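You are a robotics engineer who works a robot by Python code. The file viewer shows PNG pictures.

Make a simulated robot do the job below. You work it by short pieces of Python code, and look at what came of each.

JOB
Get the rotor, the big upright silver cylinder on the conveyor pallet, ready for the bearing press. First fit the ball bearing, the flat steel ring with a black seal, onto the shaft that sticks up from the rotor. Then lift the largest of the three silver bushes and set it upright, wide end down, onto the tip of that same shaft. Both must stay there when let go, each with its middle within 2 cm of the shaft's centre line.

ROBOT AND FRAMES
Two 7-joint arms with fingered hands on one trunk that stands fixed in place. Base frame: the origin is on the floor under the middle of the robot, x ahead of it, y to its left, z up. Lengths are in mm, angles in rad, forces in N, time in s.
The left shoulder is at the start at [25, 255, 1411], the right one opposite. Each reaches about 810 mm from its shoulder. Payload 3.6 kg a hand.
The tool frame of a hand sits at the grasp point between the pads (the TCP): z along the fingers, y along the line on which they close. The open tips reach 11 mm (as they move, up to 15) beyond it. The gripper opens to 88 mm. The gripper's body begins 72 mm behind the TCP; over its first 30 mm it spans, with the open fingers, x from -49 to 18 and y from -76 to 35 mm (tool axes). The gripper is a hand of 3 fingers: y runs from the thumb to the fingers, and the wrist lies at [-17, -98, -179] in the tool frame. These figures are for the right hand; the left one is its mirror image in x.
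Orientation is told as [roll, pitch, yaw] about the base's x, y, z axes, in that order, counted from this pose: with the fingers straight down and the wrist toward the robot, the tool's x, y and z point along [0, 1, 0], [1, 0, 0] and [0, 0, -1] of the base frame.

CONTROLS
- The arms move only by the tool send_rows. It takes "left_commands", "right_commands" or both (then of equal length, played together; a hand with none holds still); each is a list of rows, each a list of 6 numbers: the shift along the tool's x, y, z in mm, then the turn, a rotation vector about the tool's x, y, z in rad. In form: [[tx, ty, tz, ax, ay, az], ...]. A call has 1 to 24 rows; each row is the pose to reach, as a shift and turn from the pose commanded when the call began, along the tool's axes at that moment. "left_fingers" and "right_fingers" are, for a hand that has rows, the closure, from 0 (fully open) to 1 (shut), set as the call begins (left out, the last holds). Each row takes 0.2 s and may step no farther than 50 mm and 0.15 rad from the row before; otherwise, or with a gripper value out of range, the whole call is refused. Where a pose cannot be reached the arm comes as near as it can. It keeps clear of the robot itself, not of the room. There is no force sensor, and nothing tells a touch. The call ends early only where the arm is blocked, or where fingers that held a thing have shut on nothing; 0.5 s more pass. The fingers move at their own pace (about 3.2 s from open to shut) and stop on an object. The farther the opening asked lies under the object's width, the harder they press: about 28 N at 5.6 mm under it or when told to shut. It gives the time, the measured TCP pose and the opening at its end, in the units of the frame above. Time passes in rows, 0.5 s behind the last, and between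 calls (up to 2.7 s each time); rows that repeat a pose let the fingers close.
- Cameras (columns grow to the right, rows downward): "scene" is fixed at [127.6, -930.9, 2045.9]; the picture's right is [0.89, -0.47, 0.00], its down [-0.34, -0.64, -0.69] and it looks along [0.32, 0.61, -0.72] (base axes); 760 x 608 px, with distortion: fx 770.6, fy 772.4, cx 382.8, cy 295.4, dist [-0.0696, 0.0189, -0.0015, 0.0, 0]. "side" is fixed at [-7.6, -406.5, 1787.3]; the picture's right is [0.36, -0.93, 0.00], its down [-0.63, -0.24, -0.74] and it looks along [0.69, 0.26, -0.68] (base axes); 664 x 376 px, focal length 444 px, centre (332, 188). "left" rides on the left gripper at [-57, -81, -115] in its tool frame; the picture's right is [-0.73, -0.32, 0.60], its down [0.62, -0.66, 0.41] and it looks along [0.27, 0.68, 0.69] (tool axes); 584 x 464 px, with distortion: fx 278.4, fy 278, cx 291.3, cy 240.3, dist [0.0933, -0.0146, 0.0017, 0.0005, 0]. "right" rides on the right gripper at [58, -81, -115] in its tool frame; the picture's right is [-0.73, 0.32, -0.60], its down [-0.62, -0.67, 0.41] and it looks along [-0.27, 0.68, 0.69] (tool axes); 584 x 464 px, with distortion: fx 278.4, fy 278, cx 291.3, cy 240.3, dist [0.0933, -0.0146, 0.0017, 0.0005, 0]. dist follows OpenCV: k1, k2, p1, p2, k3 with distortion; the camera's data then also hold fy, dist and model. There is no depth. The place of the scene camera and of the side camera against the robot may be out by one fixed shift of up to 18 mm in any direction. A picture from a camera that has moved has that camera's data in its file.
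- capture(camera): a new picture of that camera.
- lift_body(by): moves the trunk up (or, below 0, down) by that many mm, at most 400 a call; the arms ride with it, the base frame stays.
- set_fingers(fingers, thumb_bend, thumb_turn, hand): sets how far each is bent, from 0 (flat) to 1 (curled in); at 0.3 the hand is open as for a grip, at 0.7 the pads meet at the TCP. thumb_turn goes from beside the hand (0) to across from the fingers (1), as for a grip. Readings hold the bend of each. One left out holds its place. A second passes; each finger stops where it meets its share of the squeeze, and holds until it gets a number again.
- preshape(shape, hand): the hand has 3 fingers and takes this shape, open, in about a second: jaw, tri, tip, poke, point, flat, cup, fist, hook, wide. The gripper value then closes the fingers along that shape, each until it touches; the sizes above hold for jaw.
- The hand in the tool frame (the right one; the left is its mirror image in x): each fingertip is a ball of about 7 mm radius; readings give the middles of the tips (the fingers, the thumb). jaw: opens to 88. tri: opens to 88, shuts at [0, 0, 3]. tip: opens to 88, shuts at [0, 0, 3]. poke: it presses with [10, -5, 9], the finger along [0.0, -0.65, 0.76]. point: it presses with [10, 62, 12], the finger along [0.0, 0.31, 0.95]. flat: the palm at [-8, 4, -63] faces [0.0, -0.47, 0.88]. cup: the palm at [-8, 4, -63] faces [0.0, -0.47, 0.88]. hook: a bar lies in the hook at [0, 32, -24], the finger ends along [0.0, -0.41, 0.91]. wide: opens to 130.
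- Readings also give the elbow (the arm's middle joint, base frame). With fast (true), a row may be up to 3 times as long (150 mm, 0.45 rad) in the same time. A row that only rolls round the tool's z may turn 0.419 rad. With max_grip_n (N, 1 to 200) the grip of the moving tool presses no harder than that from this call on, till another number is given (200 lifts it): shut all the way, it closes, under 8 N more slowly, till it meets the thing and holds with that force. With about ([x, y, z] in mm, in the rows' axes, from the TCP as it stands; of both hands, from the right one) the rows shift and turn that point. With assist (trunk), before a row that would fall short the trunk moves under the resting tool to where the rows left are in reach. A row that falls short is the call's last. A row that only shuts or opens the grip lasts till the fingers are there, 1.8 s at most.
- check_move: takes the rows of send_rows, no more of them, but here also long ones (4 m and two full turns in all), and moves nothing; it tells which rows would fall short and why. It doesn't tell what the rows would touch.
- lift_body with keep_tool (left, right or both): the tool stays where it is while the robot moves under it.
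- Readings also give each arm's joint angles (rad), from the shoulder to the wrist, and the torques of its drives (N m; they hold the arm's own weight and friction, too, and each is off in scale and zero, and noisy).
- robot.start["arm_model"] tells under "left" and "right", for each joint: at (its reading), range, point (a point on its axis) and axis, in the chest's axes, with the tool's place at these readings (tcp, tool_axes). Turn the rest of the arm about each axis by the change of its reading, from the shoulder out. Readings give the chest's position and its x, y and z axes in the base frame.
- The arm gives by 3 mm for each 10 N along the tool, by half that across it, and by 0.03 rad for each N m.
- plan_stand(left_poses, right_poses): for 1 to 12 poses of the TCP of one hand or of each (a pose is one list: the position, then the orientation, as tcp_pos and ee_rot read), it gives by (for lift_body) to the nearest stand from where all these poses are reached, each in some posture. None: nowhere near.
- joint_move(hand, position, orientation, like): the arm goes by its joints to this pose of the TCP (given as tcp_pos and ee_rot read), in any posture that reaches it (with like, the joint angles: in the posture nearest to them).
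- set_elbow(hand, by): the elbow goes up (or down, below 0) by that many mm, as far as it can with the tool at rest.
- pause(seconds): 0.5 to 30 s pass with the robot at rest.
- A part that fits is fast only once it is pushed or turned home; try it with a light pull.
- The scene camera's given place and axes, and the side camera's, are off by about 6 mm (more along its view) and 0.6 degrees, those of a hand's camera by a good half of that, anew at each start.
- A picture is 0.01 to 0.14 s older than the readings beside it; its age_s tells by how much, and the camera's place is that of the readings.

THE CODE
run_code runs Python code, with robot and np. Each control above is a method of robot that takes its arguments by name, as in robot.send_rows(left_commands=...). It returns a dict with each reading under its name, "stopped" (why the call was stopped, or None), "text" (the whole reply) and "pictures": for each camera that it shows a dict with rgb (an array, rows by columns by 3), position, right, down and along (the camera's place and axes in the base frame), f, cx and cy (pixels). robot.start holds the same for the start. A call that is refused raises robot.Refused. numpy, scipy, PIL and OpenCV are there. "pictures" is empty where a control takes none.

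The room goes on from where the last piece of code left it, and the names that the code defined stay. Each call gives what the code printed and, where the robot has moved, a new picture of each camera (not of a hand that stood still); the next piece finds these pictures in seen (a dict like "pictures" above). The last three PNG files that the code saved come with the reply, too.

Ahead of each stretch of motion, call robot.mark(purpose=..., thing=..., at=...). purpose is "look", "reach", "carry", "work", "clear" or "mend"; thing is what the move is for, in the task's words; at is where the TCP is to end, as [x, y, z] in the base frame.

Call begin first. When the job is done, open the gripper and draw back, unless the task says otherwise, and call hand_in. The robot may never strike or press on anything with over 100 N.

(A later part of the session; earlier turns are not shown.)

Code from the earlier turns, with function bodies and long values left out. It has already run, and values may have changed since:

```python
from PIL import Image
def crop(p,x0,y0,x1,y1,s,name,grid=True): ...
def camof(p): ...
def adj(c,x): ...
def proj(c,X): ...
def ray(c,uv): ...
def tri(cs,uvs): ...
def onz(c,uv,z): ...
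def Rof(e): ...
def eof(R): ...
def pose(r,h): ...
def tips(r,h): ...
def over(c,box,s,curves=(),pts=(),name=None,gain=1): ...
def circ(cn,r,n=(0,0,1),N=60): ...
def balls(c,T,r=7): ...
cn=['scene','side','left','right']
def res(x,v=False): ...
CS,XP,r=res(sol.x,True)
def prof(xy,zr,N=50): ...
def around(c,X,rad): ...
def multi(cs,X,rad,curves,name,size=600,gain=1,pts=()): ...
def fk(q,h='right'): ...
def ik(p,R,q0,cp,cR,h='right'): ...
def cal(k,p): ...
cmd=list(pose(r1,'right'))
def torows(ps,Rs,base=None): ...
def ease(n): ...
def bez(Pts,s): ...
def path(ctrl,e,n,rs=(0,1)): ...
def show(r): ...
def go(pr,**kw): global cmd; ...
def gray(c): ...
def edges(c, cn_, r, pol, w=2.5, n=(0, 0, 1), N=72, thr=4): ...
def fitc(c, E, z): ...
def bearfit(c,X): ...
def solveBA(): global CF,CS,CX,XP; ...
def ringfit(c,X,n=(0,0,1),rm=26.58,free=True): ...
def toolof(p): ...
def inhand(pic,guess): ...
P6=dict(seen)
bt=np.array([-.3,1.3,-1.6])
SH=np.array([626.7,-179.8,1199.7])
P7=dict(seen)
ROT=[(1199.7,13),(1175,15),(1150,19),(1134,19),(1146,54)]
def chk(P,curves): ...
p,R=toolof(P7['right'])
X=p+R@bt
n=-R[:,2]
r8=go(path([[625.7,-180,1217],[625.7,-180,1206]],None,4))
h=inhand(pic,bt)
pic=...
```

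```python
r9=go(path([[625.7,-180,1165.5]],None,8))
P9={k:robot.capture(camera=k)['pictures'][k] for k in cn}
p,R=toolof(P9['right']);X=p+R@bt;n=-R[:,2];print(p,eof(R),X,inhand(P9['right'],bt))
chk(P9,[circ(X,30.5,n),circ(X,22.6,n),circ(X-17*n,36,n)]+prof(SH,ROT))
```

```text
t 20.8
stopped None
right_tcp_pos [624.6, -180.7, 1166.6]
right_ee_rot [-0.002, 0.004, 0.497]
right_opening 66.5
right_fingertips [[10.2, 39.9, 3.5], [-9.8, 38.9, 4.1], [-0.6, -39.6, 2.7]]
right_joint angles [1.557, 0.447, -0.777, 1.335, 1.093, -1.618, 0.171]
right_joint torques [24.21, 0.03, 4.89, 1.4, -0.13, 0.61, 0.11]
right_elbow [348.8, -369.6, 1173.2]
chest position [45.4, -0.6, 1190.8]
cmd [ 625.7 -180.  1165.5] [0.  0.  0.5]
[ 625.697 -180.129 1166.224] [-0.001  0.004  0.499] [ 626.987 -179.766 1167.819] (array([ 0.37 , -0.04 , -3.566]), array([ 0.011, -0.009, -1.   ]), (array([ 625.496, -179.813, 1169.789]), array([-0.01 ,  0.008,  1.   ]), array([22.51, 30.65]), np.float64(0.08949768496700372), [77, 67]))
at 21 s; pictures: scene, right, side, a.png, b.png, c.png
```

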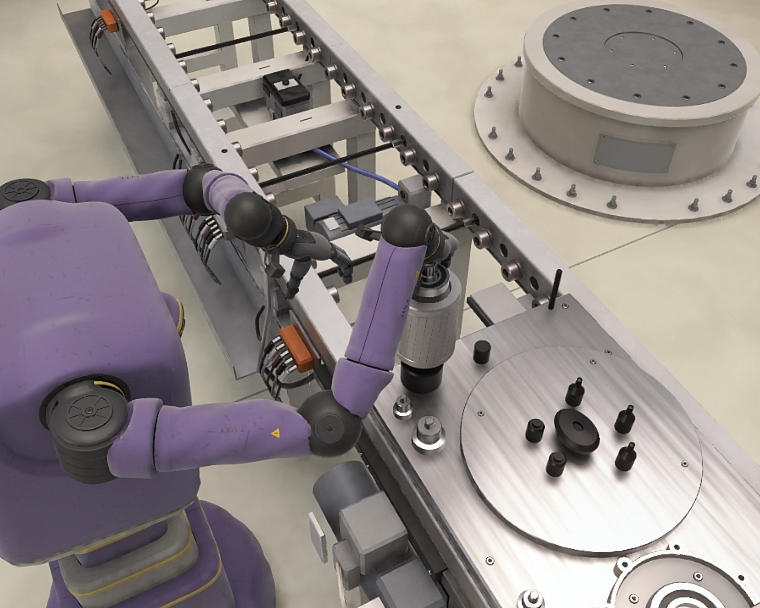

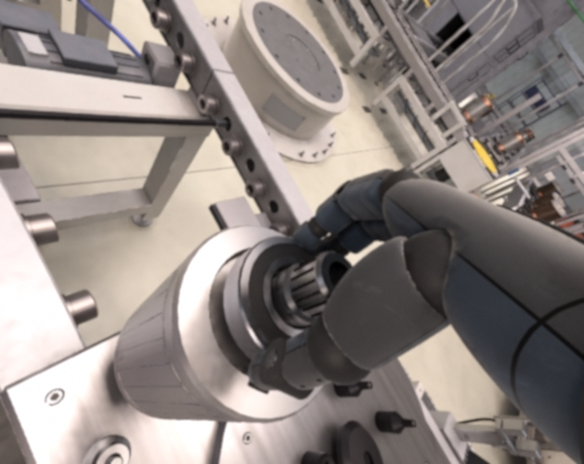

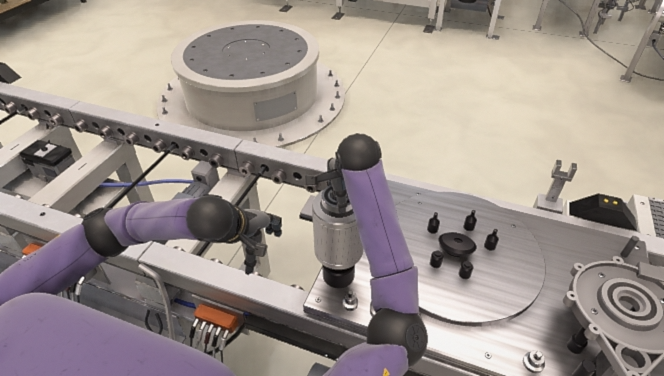

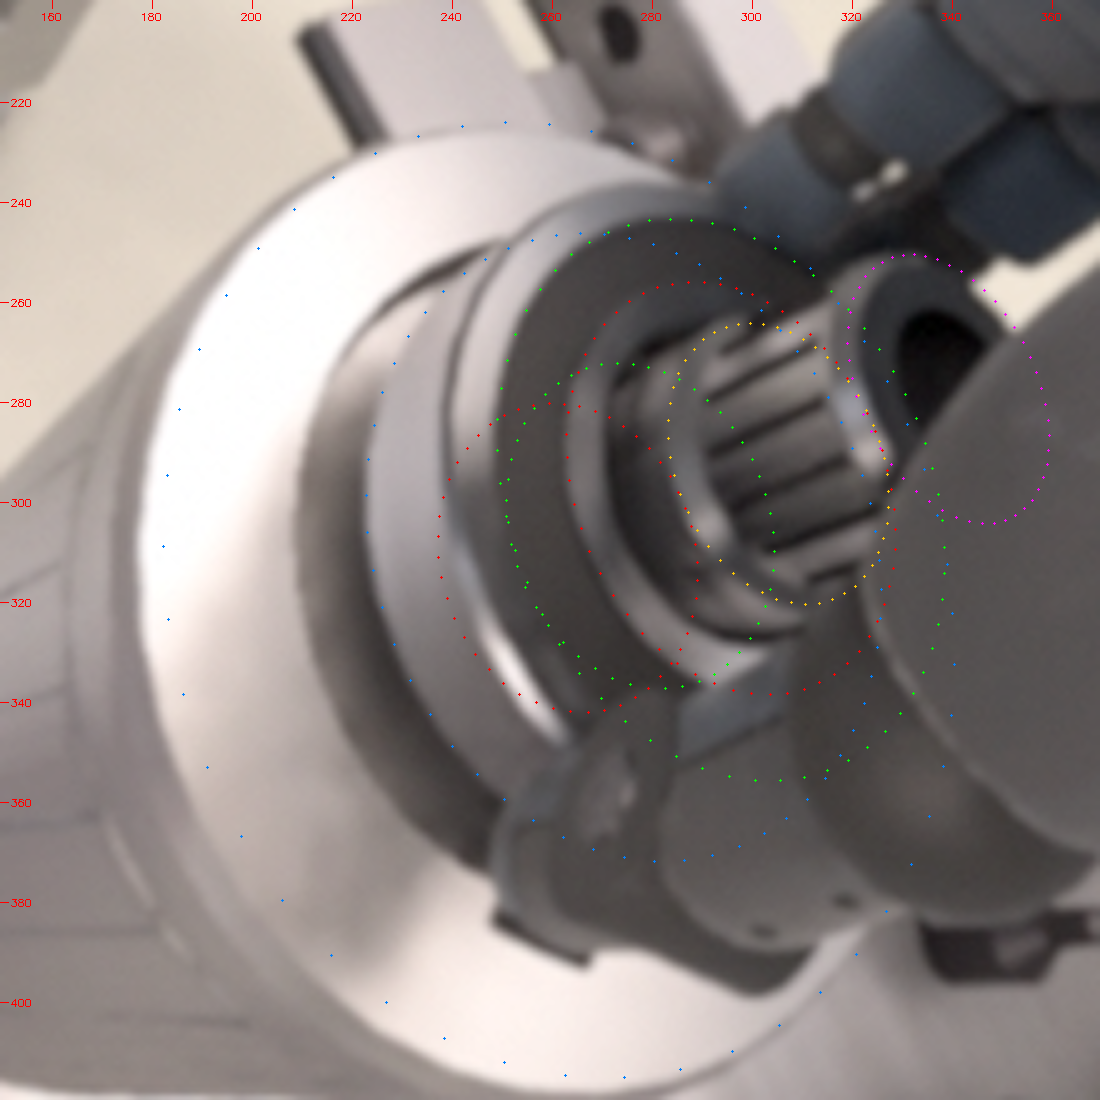

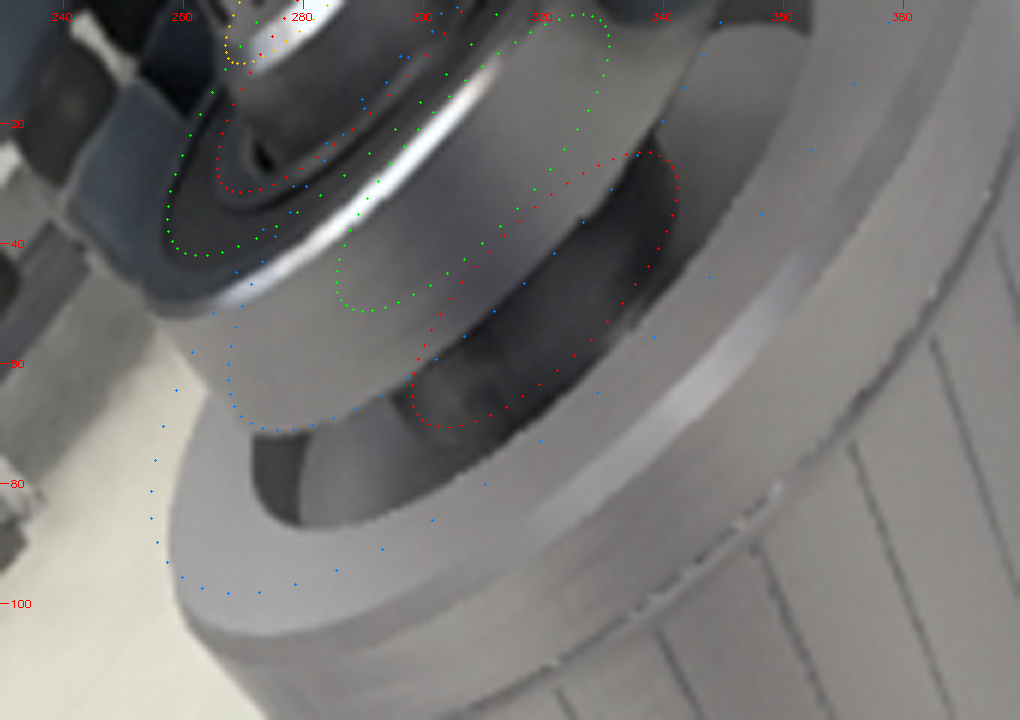

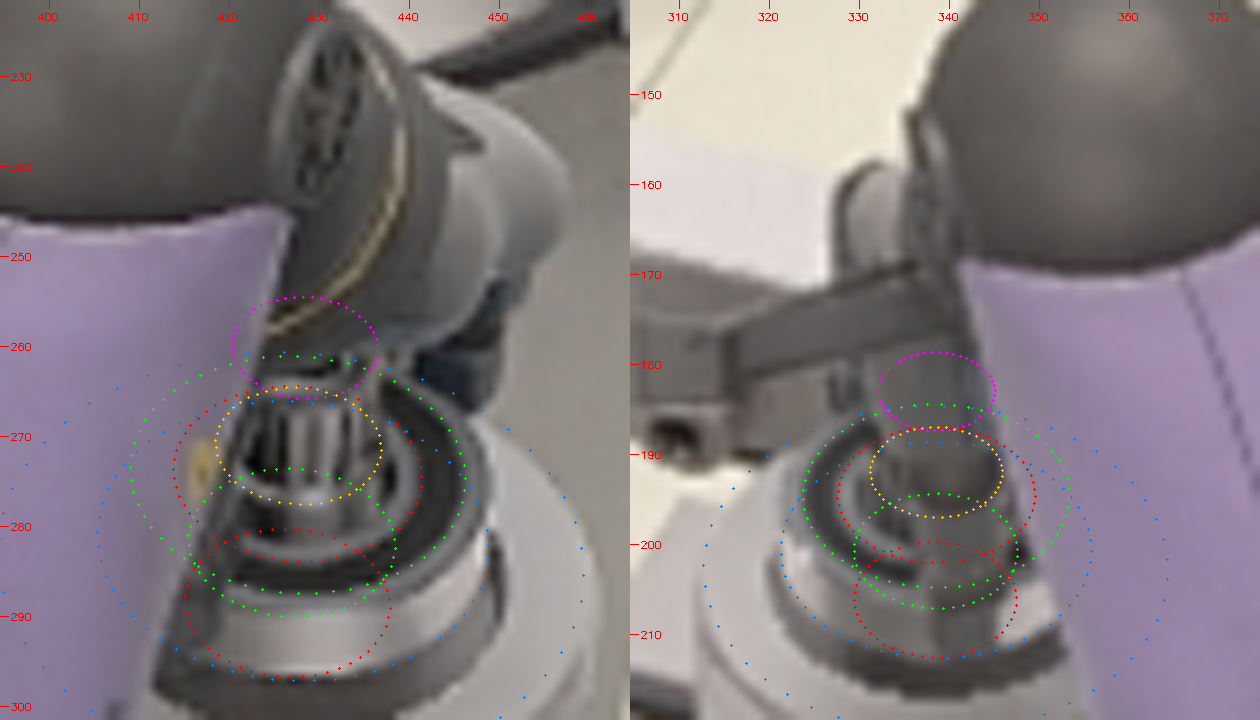

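```python
robot.mark(purpose='work',thing='ball bearing',at=[625.7,-180,1162])
r10=go(path([[625.7,-180,1162]],None,2))
```

```text
t 21.5
stopped None
right_tcp_pos [624.9, -179.7, 1162.0]
right_ee_rot [-0.002, 0.004, 0.497]
right_opening 66.5
right_fingertips [[10.2, 39.9, 3.5], [-9.8, 38.9, 4.1], [-0.6, -39.6, 2.7]]
right_joint angles [1.546, 0.45, -0.777, 1.346, 1.089, -1.613, 0.175]
right_joint torques [23.68, 0.68, 5.14, 1.62, -0.05, 0.62, 0.09]
right_elbow [352.8, -372.8, 1172.0]
chest position [45.3, -0.6, 1190.8]
cmd [ 625.7 -180.  1162. ] [0.  0.  0.5]
at 22 s; pictures: scene, right, side
```

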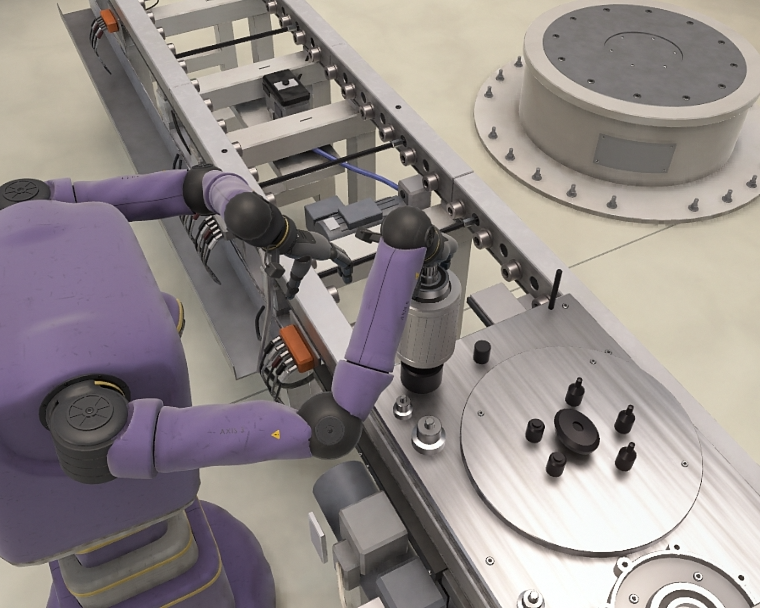

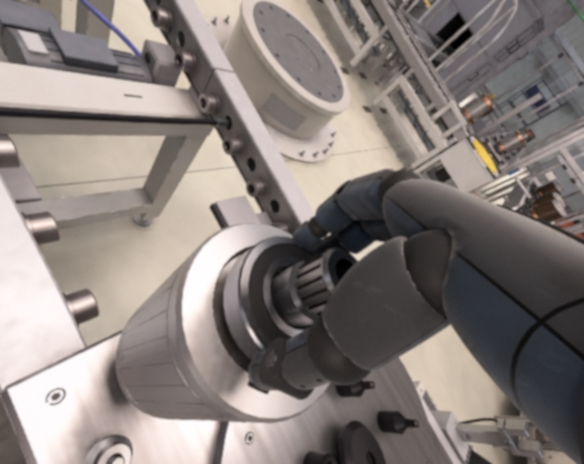

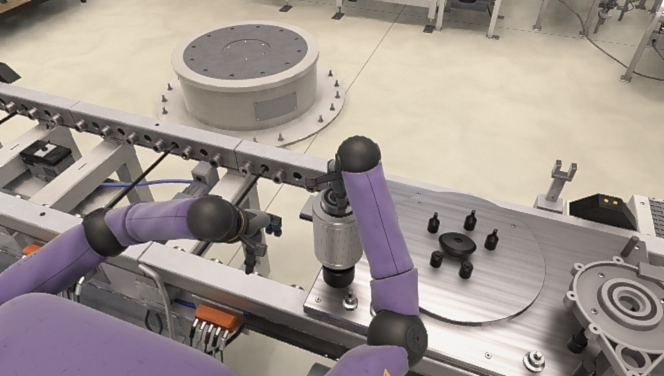

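```python
P10=dict(seen);P10['left']=robot.capture(camera='left')['pictures']['left']
ROT=[(1199.7,13),(1174,15),(1151.5,15),(1149,19),(1133,19),(1142,54),(1142,38.5)]
ims=[over(cal('left',P['left']),(240,0,380,110),5,cu,gain=1.3) for P,cu in [(P7,prof(SH,ROT,80)),(P7,[]),(P9,[]),(P10,[])]]
Image.fromarray(np.vstack([np.hstack(ims[:2]),np.hstack(ims[2:])])).save('a.png')
multi([CF['scene'],CF['side'],CF['left'],cal('right',P6['right'])],[*SH[:2],1160],70,prof(SH,ROT,80),'b.png')
print(inhand(P10['right'],bt),toolof(P10['right'])[0])
```

```text
(array([ 0.388, -0.052, -3.585]), array([ 0.014, -0.008, -1.   ]), (array([ 623.867, -179.963, 1164.787]), array([-0.01 ,  0.011,  1.   ]), array([22.536, 30.624]), np.float64(0.08758665604060667), [65, 68])) [ 624.083 -180.288 1161.203]
at 22 s; pictures: a.png, b.png
```

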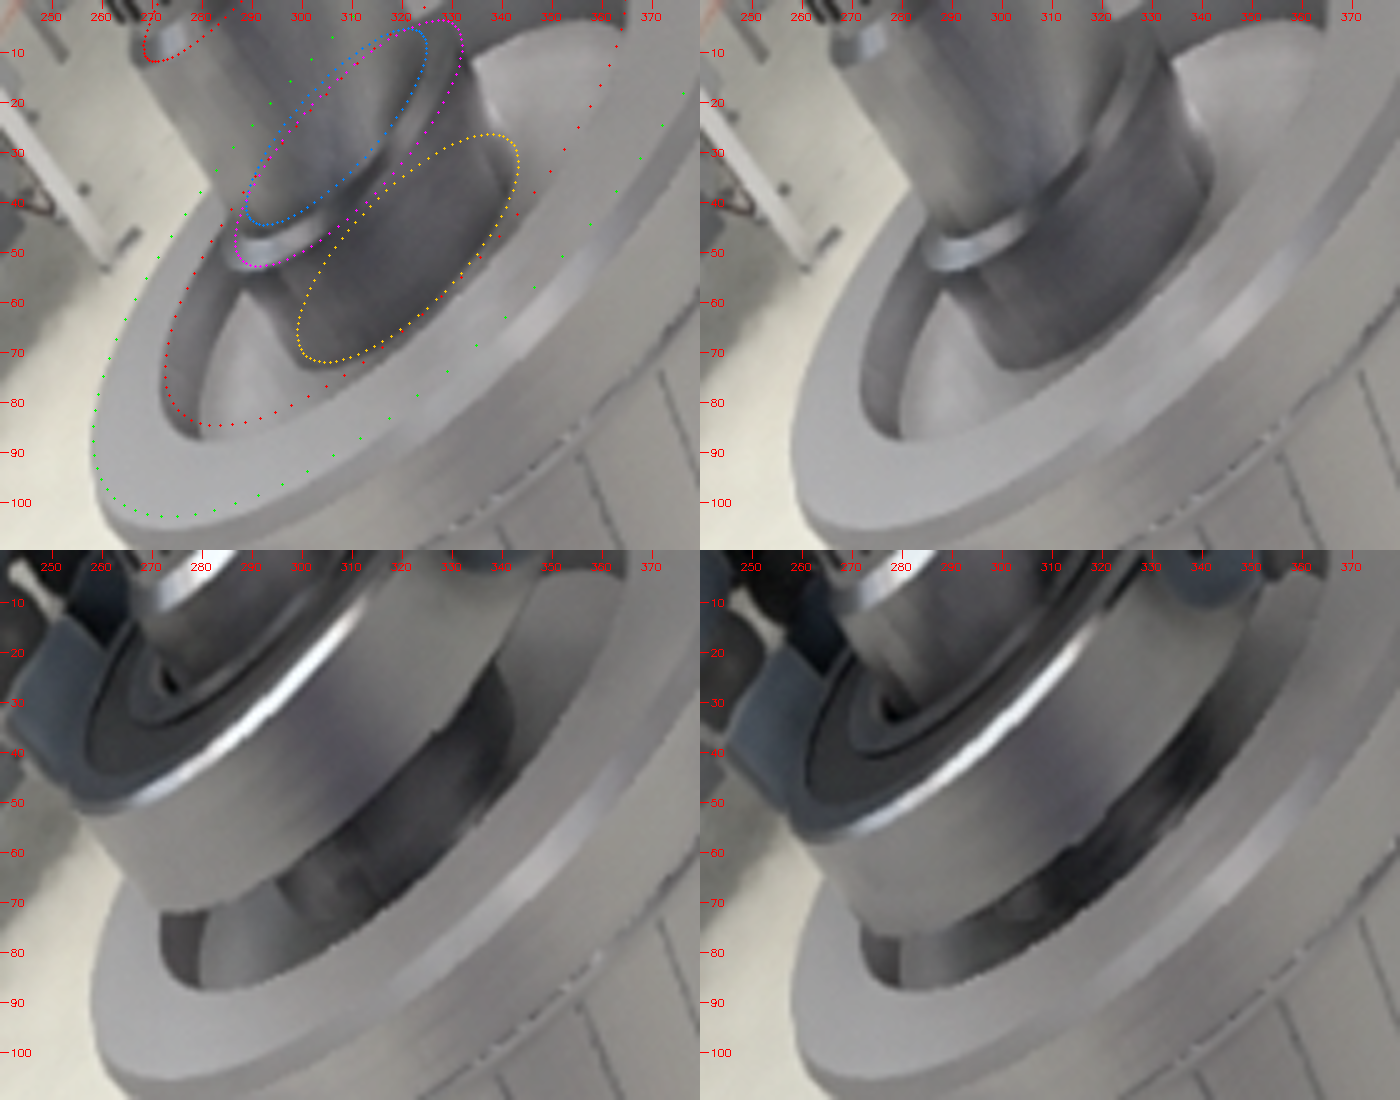

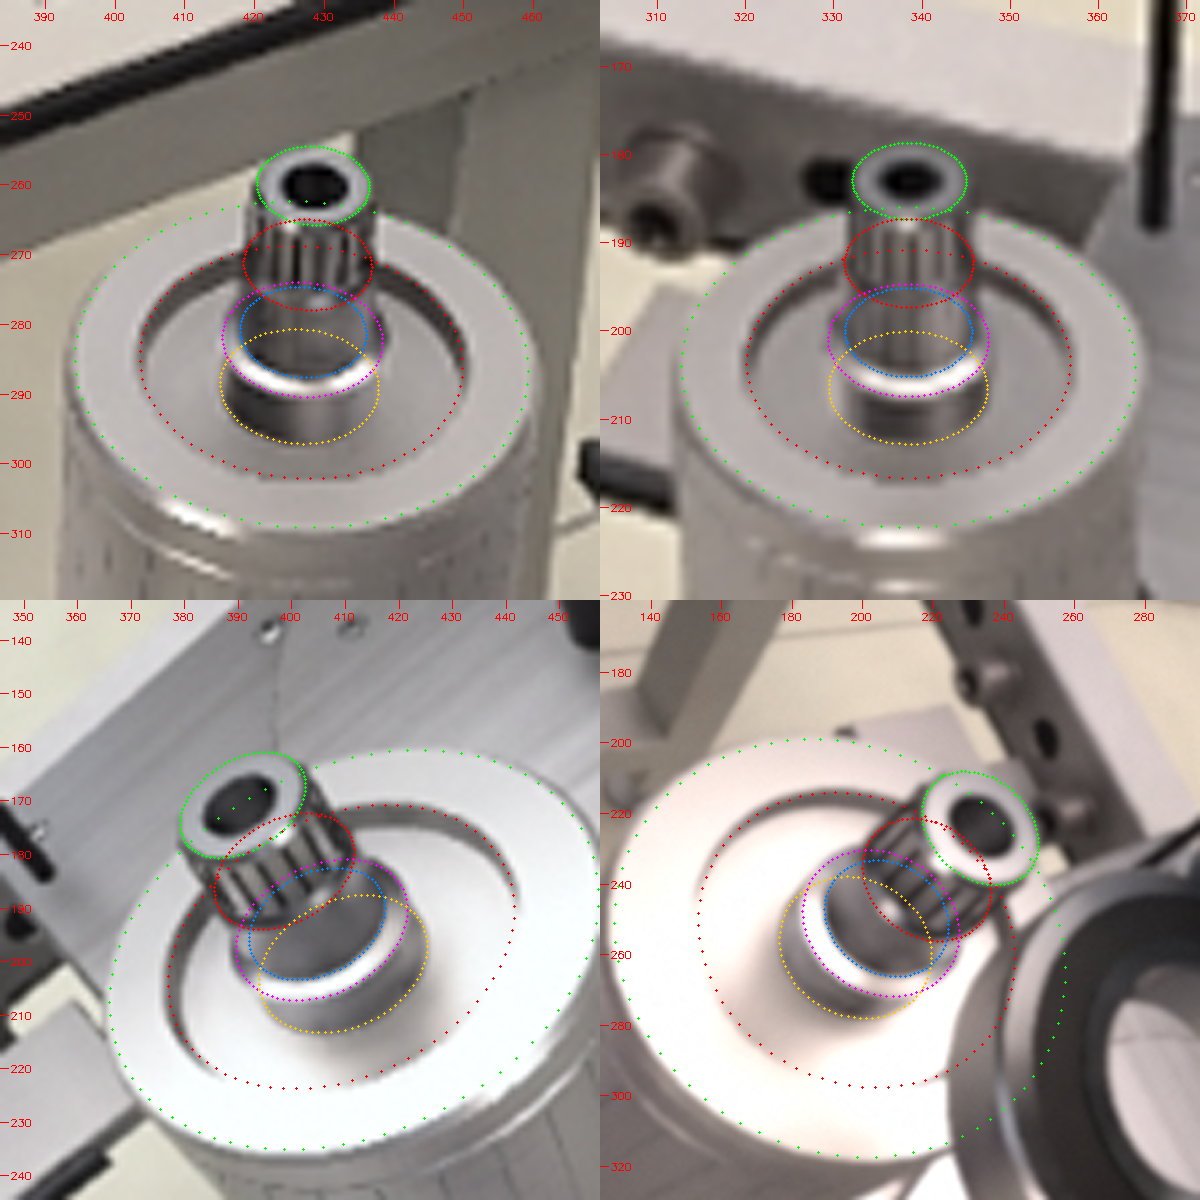

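```python
robot.mark(purpose='work',thing='ball bearing',at=[625.7,-180,1158.5])
r11=go(path([[625.7,-180,1158.5]],None,2))
P11={k:robot.capture(camera=k)['pictures'][k] for k in ['left','right']}
print(inhand(P11['right'],bt),toolof(P11['right'])[0])
ims=[over(cal('left',P['left']),(240,0,380,110),5,[],gain=1.3) for P in [P10,P11]]
Image.fromarray(np.hstack(ims)).save('a.png')
```

```text
t 22.4
stopped None
right_tcp_pos [625.0, -179.3, 1158.4]
right_ee_rot [-0.002, 0.004, 0.497]
right_opening 66.5
right_fingertips [[10.2, 39.9, 3.5], [-9.8, 38.9, 4.1], [-0.6, -39.6, 2.7]]
right_joint angles [1.539, 0.454, -0.778, 1.351, 1.087, -1.609, 0.176]
right_joint torques [23.8, 0.07, 4.93, 1.12, -0.11, 0.64, 0.12]
right_elbow [347.0, -373.1, 1171.9]
chest position [45.3, -0.6, 1190.8]
cmd [ 625.7 -180.  1158.5] [0.  0.  0.5]
(array([-0.951,  3.338,  1.406]), array([-0.015, -0.044, -0.999]), (array([ 628.15 , -178.742, 1158.081]), array([-0.027, -0.032,  0.999]), array([22.403, 30.757]), np.float64(0.12464686966195515), [69, 70])) [ 624.771 -179.502 1159.504]
at 22 s; pictures: scene, right, side, a.png
```

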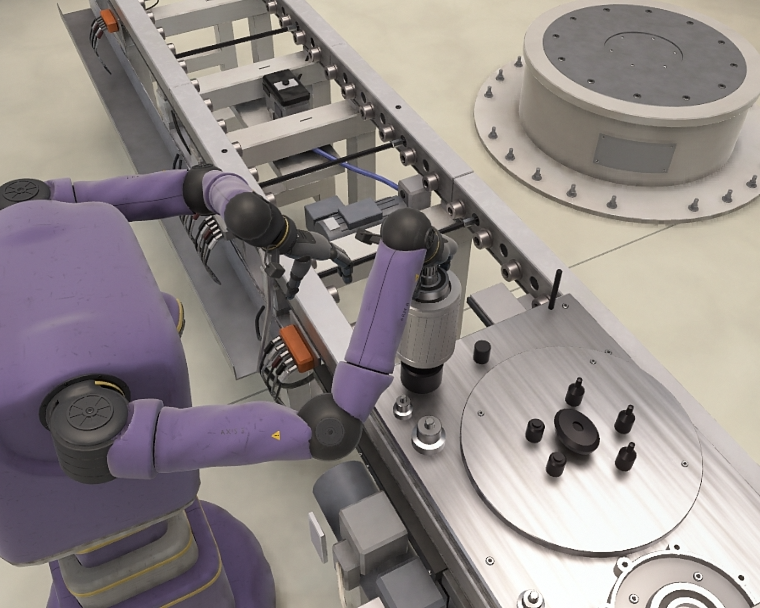

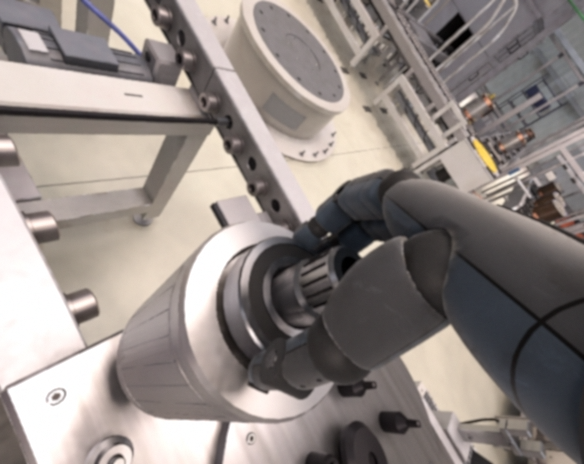

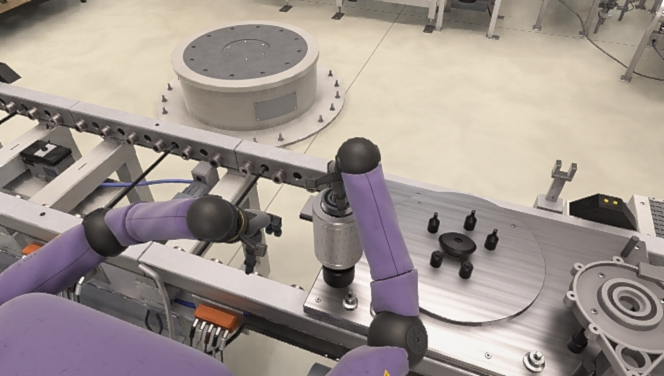

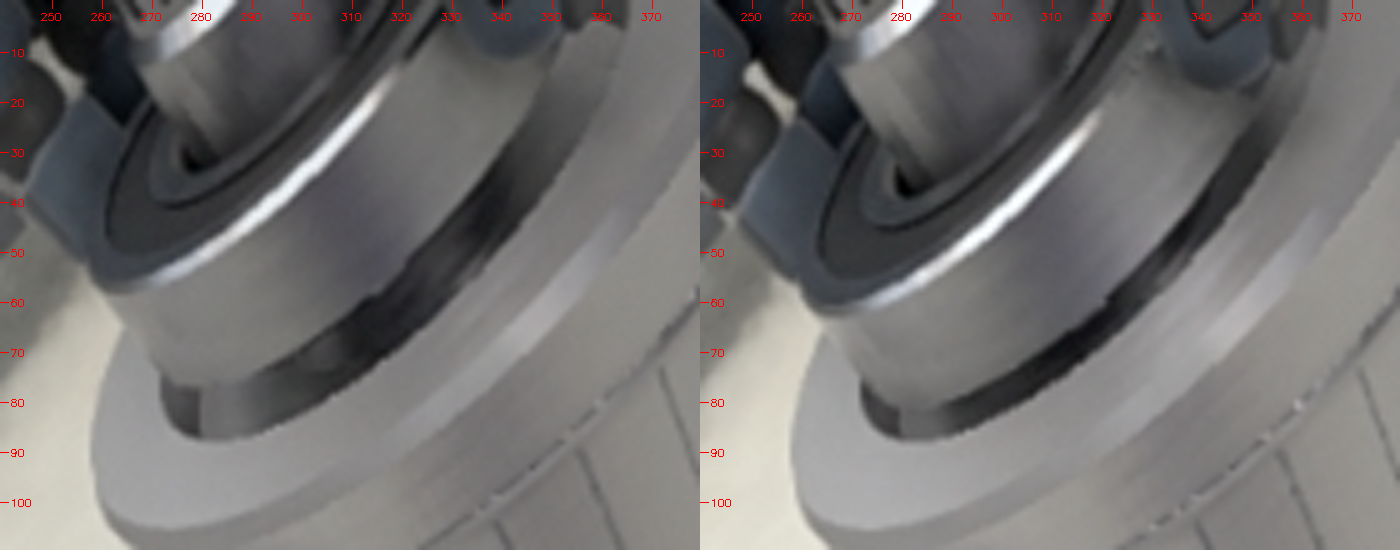

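```python
robot.mark(purpose='work',thing='ball bearing',at=[625.7,-180,1154])
r12=go(path([[625.7,-180,1154]],None,2))
P12={k:robot.capture(camera=k)['pictures'][k] for k in ['left','right']}
print(inhand(P12['right'],bt),toolof(P12['right'])[0])
ims=[over(cal('left',P['left']),(240,0,380,110),5,[],gain=1.3) for P in [P11,P12]]
Image.fromarray(np.hstack(ims)).save('a.png')
```

```text
t 23.0
stopped None
right_tcp_pos [624.1, -179.8, 1156.0]
right_ee_rot [-0.001, 0.003, 0.498]
right_opening 66.5
right_fingertips [[9.5, 38.8, 3.3], [-9.8, 38.9, 4.1], [-0.6, -39.6, 2.7]]
right_joint angles [1.531, 0.457, -0.777, 1.361, 1.086, -1.604, 0.178]
right_joint torques [21.03, 0.53, 4.46, 1.49, -0.01, 0.28, 0.04]
right_elbow [351.1, -374.4, 1166.9]
chest position [45.1, -0.6, 1190.8]
cmd [ 625.7 -180.  1154. ] [0.  0.  0.5]
(array([ 0.505, -0.286, -4.199]), array([ 0.019, -0.01 , -1.   ]), (array([ 625.006, -179.921, 1161.358]), array([-0.017,  0.014,  1.   ]), array([22.597, 30.563]), np.float64(0.07680622741457732), [62, 64])) [ 625.492 -180.234 1157.159]
at 23 s; pictures: scene, side, a.png
```

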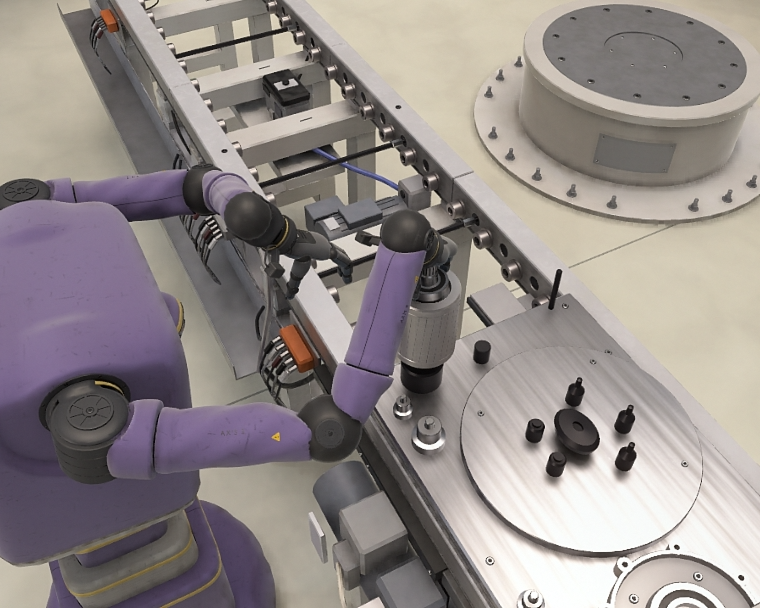

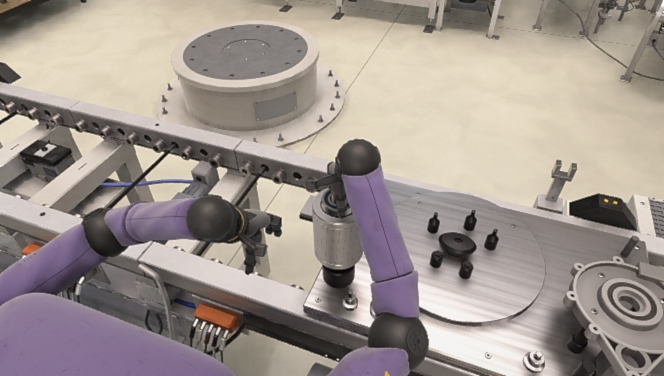

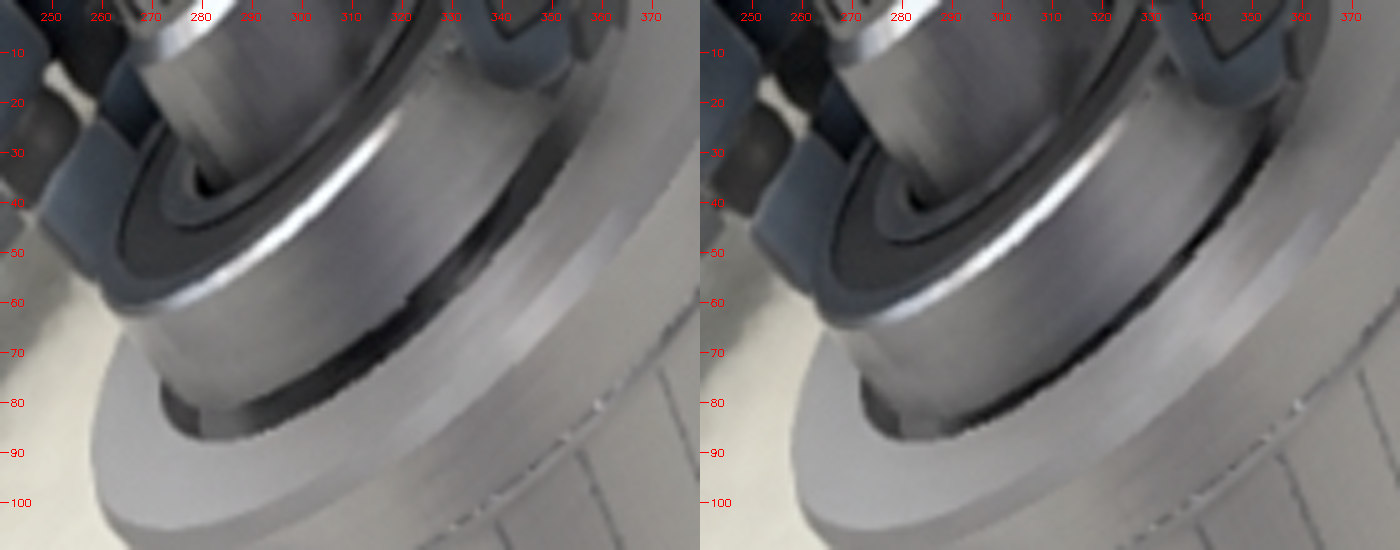

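```python
BU=XP['bushtop'][:2].copy()
robot.mark(purpose='clear',thing='ball bearing',at=[622,-188,1232])
r13=go(([cmd[0]],[cmd[1]]),right_fingers=0.03)
if r13['right_opening']>78:
    r14=go(path([[625.7,-180,1215],[622,-188,1232]],None,5))
    robot.mark(purpose='reach',thing='largest silver bush',at=[566,-309,935])
    pr=path([[590,-260,1270],[560,-320,1230],[565.5,-309,1120],[565.5,-309,990]],[0,0,.15],13,(0,.6))
    for p,R in zip(*pr):
        T=p+np.array([[10,53,3],[-10,53,3],[0,-53,1]])@R.T;print(p.round(),np.linalg.norm(T[:,:2]-SH[:2],axis=1).round())
    r15=go(pr,right_fingers=0.25)
```

```text
t 24.2
stopped None
right_tcp_pos [625.0, -180.6, 1155.5]
right_ee_rot [-0.001, 0.004, 0.498]
right_opening 82.2
right_fingertips [[10.7, 49.2, 3.7], [-9.8, 50.6, 3.7], [0.0, -51.4, 0.5]]
right_joint angles [1.529, 0.457, -0.777, 1.358, 1.086, -1.604, 0.176]
right_joint torques [22.62, 0.13, 4.41, 1.22, -0.03, 0.37, -0.01]
right_elbow [350.2, -372.1, 1164.4]
chest position [45.0, -0.5, 1190.8]
cmd [ 625.7 -180.  1154. ] [0.  0.  0.5]
t 25.6
stopped None
right_tcp_pos [619.8, -188.6, 1232.7]
right_ee_rot [0.0, 0.002, 0.497]
right_opening 82.2
right_fingertips [[10.7, 49.2, 3.7], [-9.8, 50.6, 3.7], [0.0, -51.4, 0.5]]
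right_joint angles [1.707, 0.401, -0.749, 1.201, 1.119, -1.71, 0.12]
right_joint torques [22.24, -0.58, 3.42, 1.18, -0.05, 0.35, -0.03]
right_elbow [352.9, -357.7, 1219.6]
chest position [45.0, -0.5, 1190.8]
cmd [ 622. -188. 1232.] [0.  0.  0.5]
[ 617. -199. 1237.] [36. 42. 71.]
[ 610. -215. 1242.] [27. 41. 87.]
[ 599. -238. 1244.] [ 33.  53. 109.]
[ 587. -263. 1236.] [ 56.  76. 135.]
[ 577. -285. 1214.] [ 80. 100. 157.]
[ 570. -299. 1181.] [ 97. 116. 170.]
[ 567. -306. 1145.] [107. 126. 175.]
[ 566. -309. 1110.] [111. 131. 178.]
[ 565. -309. 1076.] [112. 132. 179.]
[ 565. -309. 1047.] [112. 132. 178.]
[ 565. -309. 1022.] [112. 132. 178.]
[ 565. -309. 1003.] [112. 131. 178.]
[ 566. -309.  990.] [112. 131. 178.]
t 28.6
stopped None
right_tcp_pos [562.9, -311.0, 989.9]
right_ee_rot [-0.002, 0.002, 0.152]
right_opening 67.2
right_fingertips [[10.0, 39.9, 3.7], [-10.8, 39.8, 3.2], [-0.2, -40.8, 3.4]]
right_joint angles [0.995, 0.902, -0.702, 1.824, 0.916, -1.375, 0.496]
right_joint torques [16.32, 3.7, 5.25, 1.37, -0.16, 0.35, 0.04]
right_elbow [236.0, -485.0, 1073.4]
chest position [45.0, -0.3, 1190.6]
cmd [ 565.5 -309.   990. ] [0.   0.   0.15]
at 29 s; pictures: scene, right, side
```

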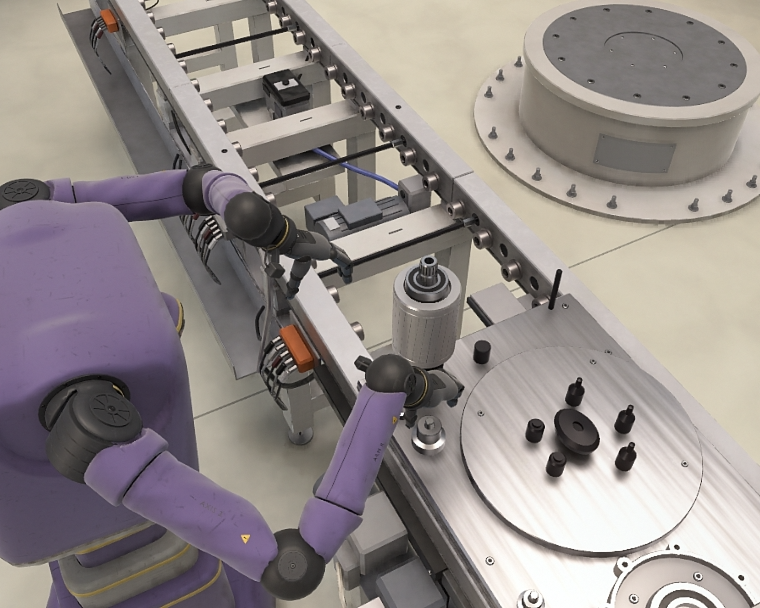

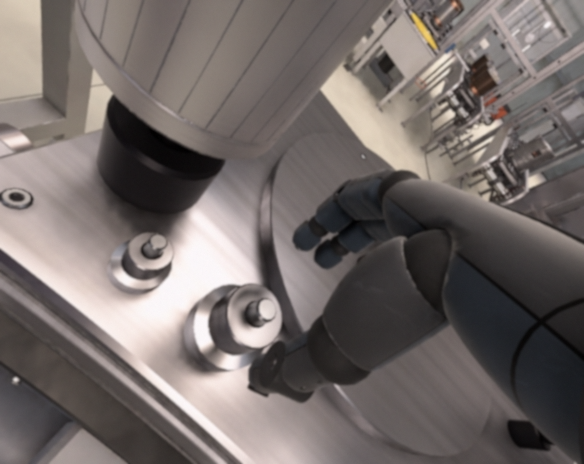

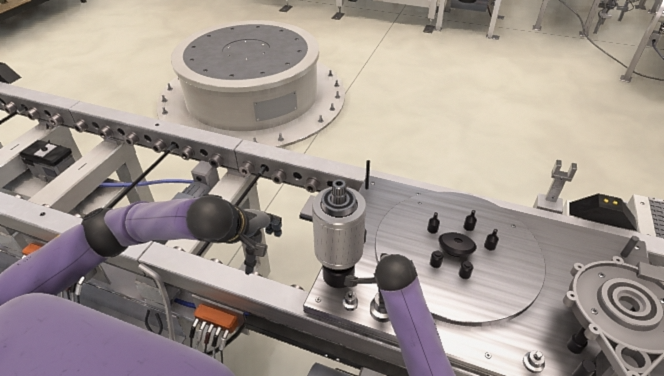

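```python
P15=dict(seen);P15['left']=robot.capture(camera='left')['pictures']['left']
BP=[(957.5,7),(944,20.5),(919,20.5),(912,29.5),(894.7,29.5),(944,9.5)]
c=cal('right',P15['right']);print(toolof(P15['right'])[0],eof(toolof(P15['right'])[1]))
over(c,(170,270,300,390),8,prof(BU,BP,80),name='a.png',gain=1.1)
multi([cal(k,P15[k]) for k in ['scene','side','left']],[*SH[:2],1160],70,prof(SH,[(1199.7,13),(1158.5,30.5),(1158.5,22.6),(1142,36),(1142,54)],80),'b.png',size=500)
b3=tri([CF['scene'],CF['side']],[(533,594),(537,354)]);print(b3)
multi([CF['scene'],cal('side',P15['side']),CF['right1']],[*b3[:2],920],50,prof(b3,[(912,29.5),(894.7,29.5)],80),'c.png',size=400)
print(bearfit(cal('scene',P15['scene']),[*SH[:2],1158.5]))
```

```text
[ 564.77  -309.661  989.565] [-0.001  0.001  0.153]
[ 557.081 -637.879  932.974]
(array([ 625.548, -179.557, 1158.5  ]), array([22.666, 30.758]), np.float64(0.14996205655260653), [61, 66], array([426.506, 278.259]))
at 29 s; pictures: a.png, b.png, c.png
```

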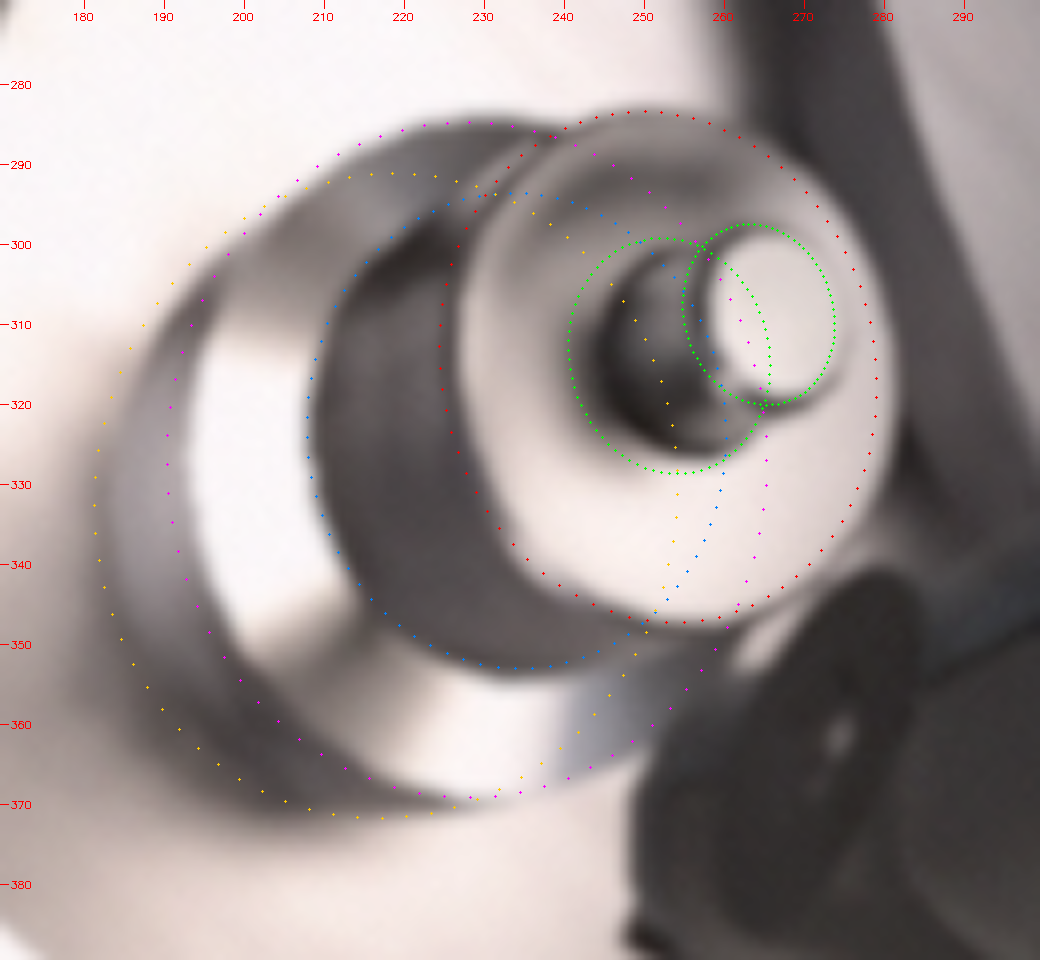

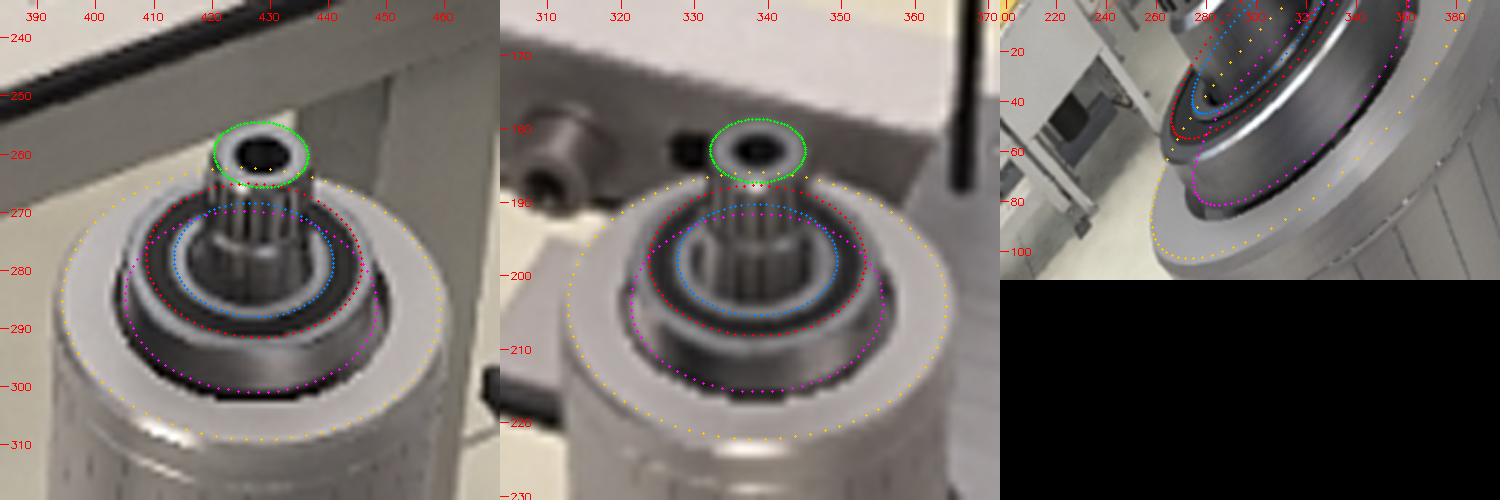

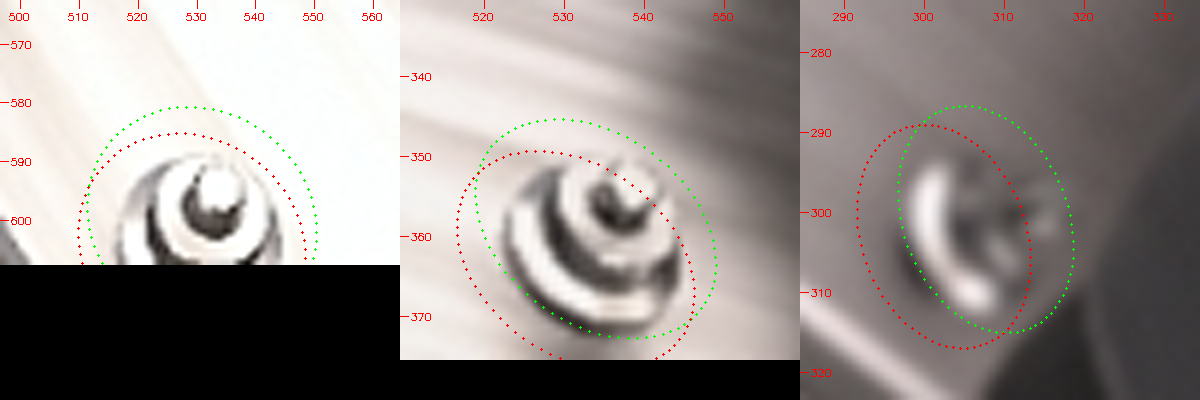

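```python
robot.mark(purpose='reach',thing='largest silver bush',at=[566.4,-309.6,935])
r16=go(path([[566.4,-309.6,965],[566.4,-309.6,935]],None,5))
r17=go(([cmd[0]],[cmd[1]]),right_fingers=1,max_grip_n=22)
P17={k:robot.capture(camera=k)['pictures'][k] for k in ['right','left']}
c=cal('right',P17['right']);print(toolof(P17['right'])[0],eof(toolof(P17['right'])[1]))
over(c,(200,220,360,390),6,prof(BU,BP,80),name='a.png',gain=1.3)
c=cal('left',P17['left'])
over(c,(470,40,584,200),6,prof(BU,BP,80),name='b.png',gain=1.3);
```

```text
t 29.9
stopped None
right_tcp_pos [563.8, -310.0, 935.0]
right_ee_rot [-0.002, 0.002, 0.152]
right_opening 67.2
right_fingertips [[10.0, 39.9, 3.7], [-10.8, 39.8, 3.2], [-0.2, -40.8, 3.4]]
right_joint angles [0.911, 0.908, -0.756, 1.794, 0.853, -1.243, 0.51]
right_joint torques [15.49, 4.71, 5.58, 1.46, -0.09, 0.39, -0.05]
right_elbow [226.5, -488.0, 1059.5]
chest position [45.2, -1.0, 1188.6]
cmd [ 566.4 -309.6  935. ] [0.   0.   0.15]
t 32.0
stopped None
right_tcp_pos [564.0, -310.2, 935.1]
right_ee_rot [-0.002, 0.001, 0.152]
right_opening 32.1
right_fingertips [[9.8, 23.3, 2.9], [-9.9, 24.1, 2.5], [0.3, -26.2, 3.1]]
right_joint angles [0.909, 0.908, -0.756, 1.794, 0.855, -1.241, 0.508]
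right_joint torques [16.25, 4.56, 5.33, 1.47, -0.03, 0.1, -0.06]
right_elbow [226.5, -488.0, 1059.5]
chest position [45.4, -1.0, 1188.6]
cmd [ 566.4 -309.6  935. ] [0.   0.   0.15]
[ 565.737 -310.124  935.324] [-0.     0.001  0.152]
at 32 s; pictures: scene, right, side, a.png, b.png
```

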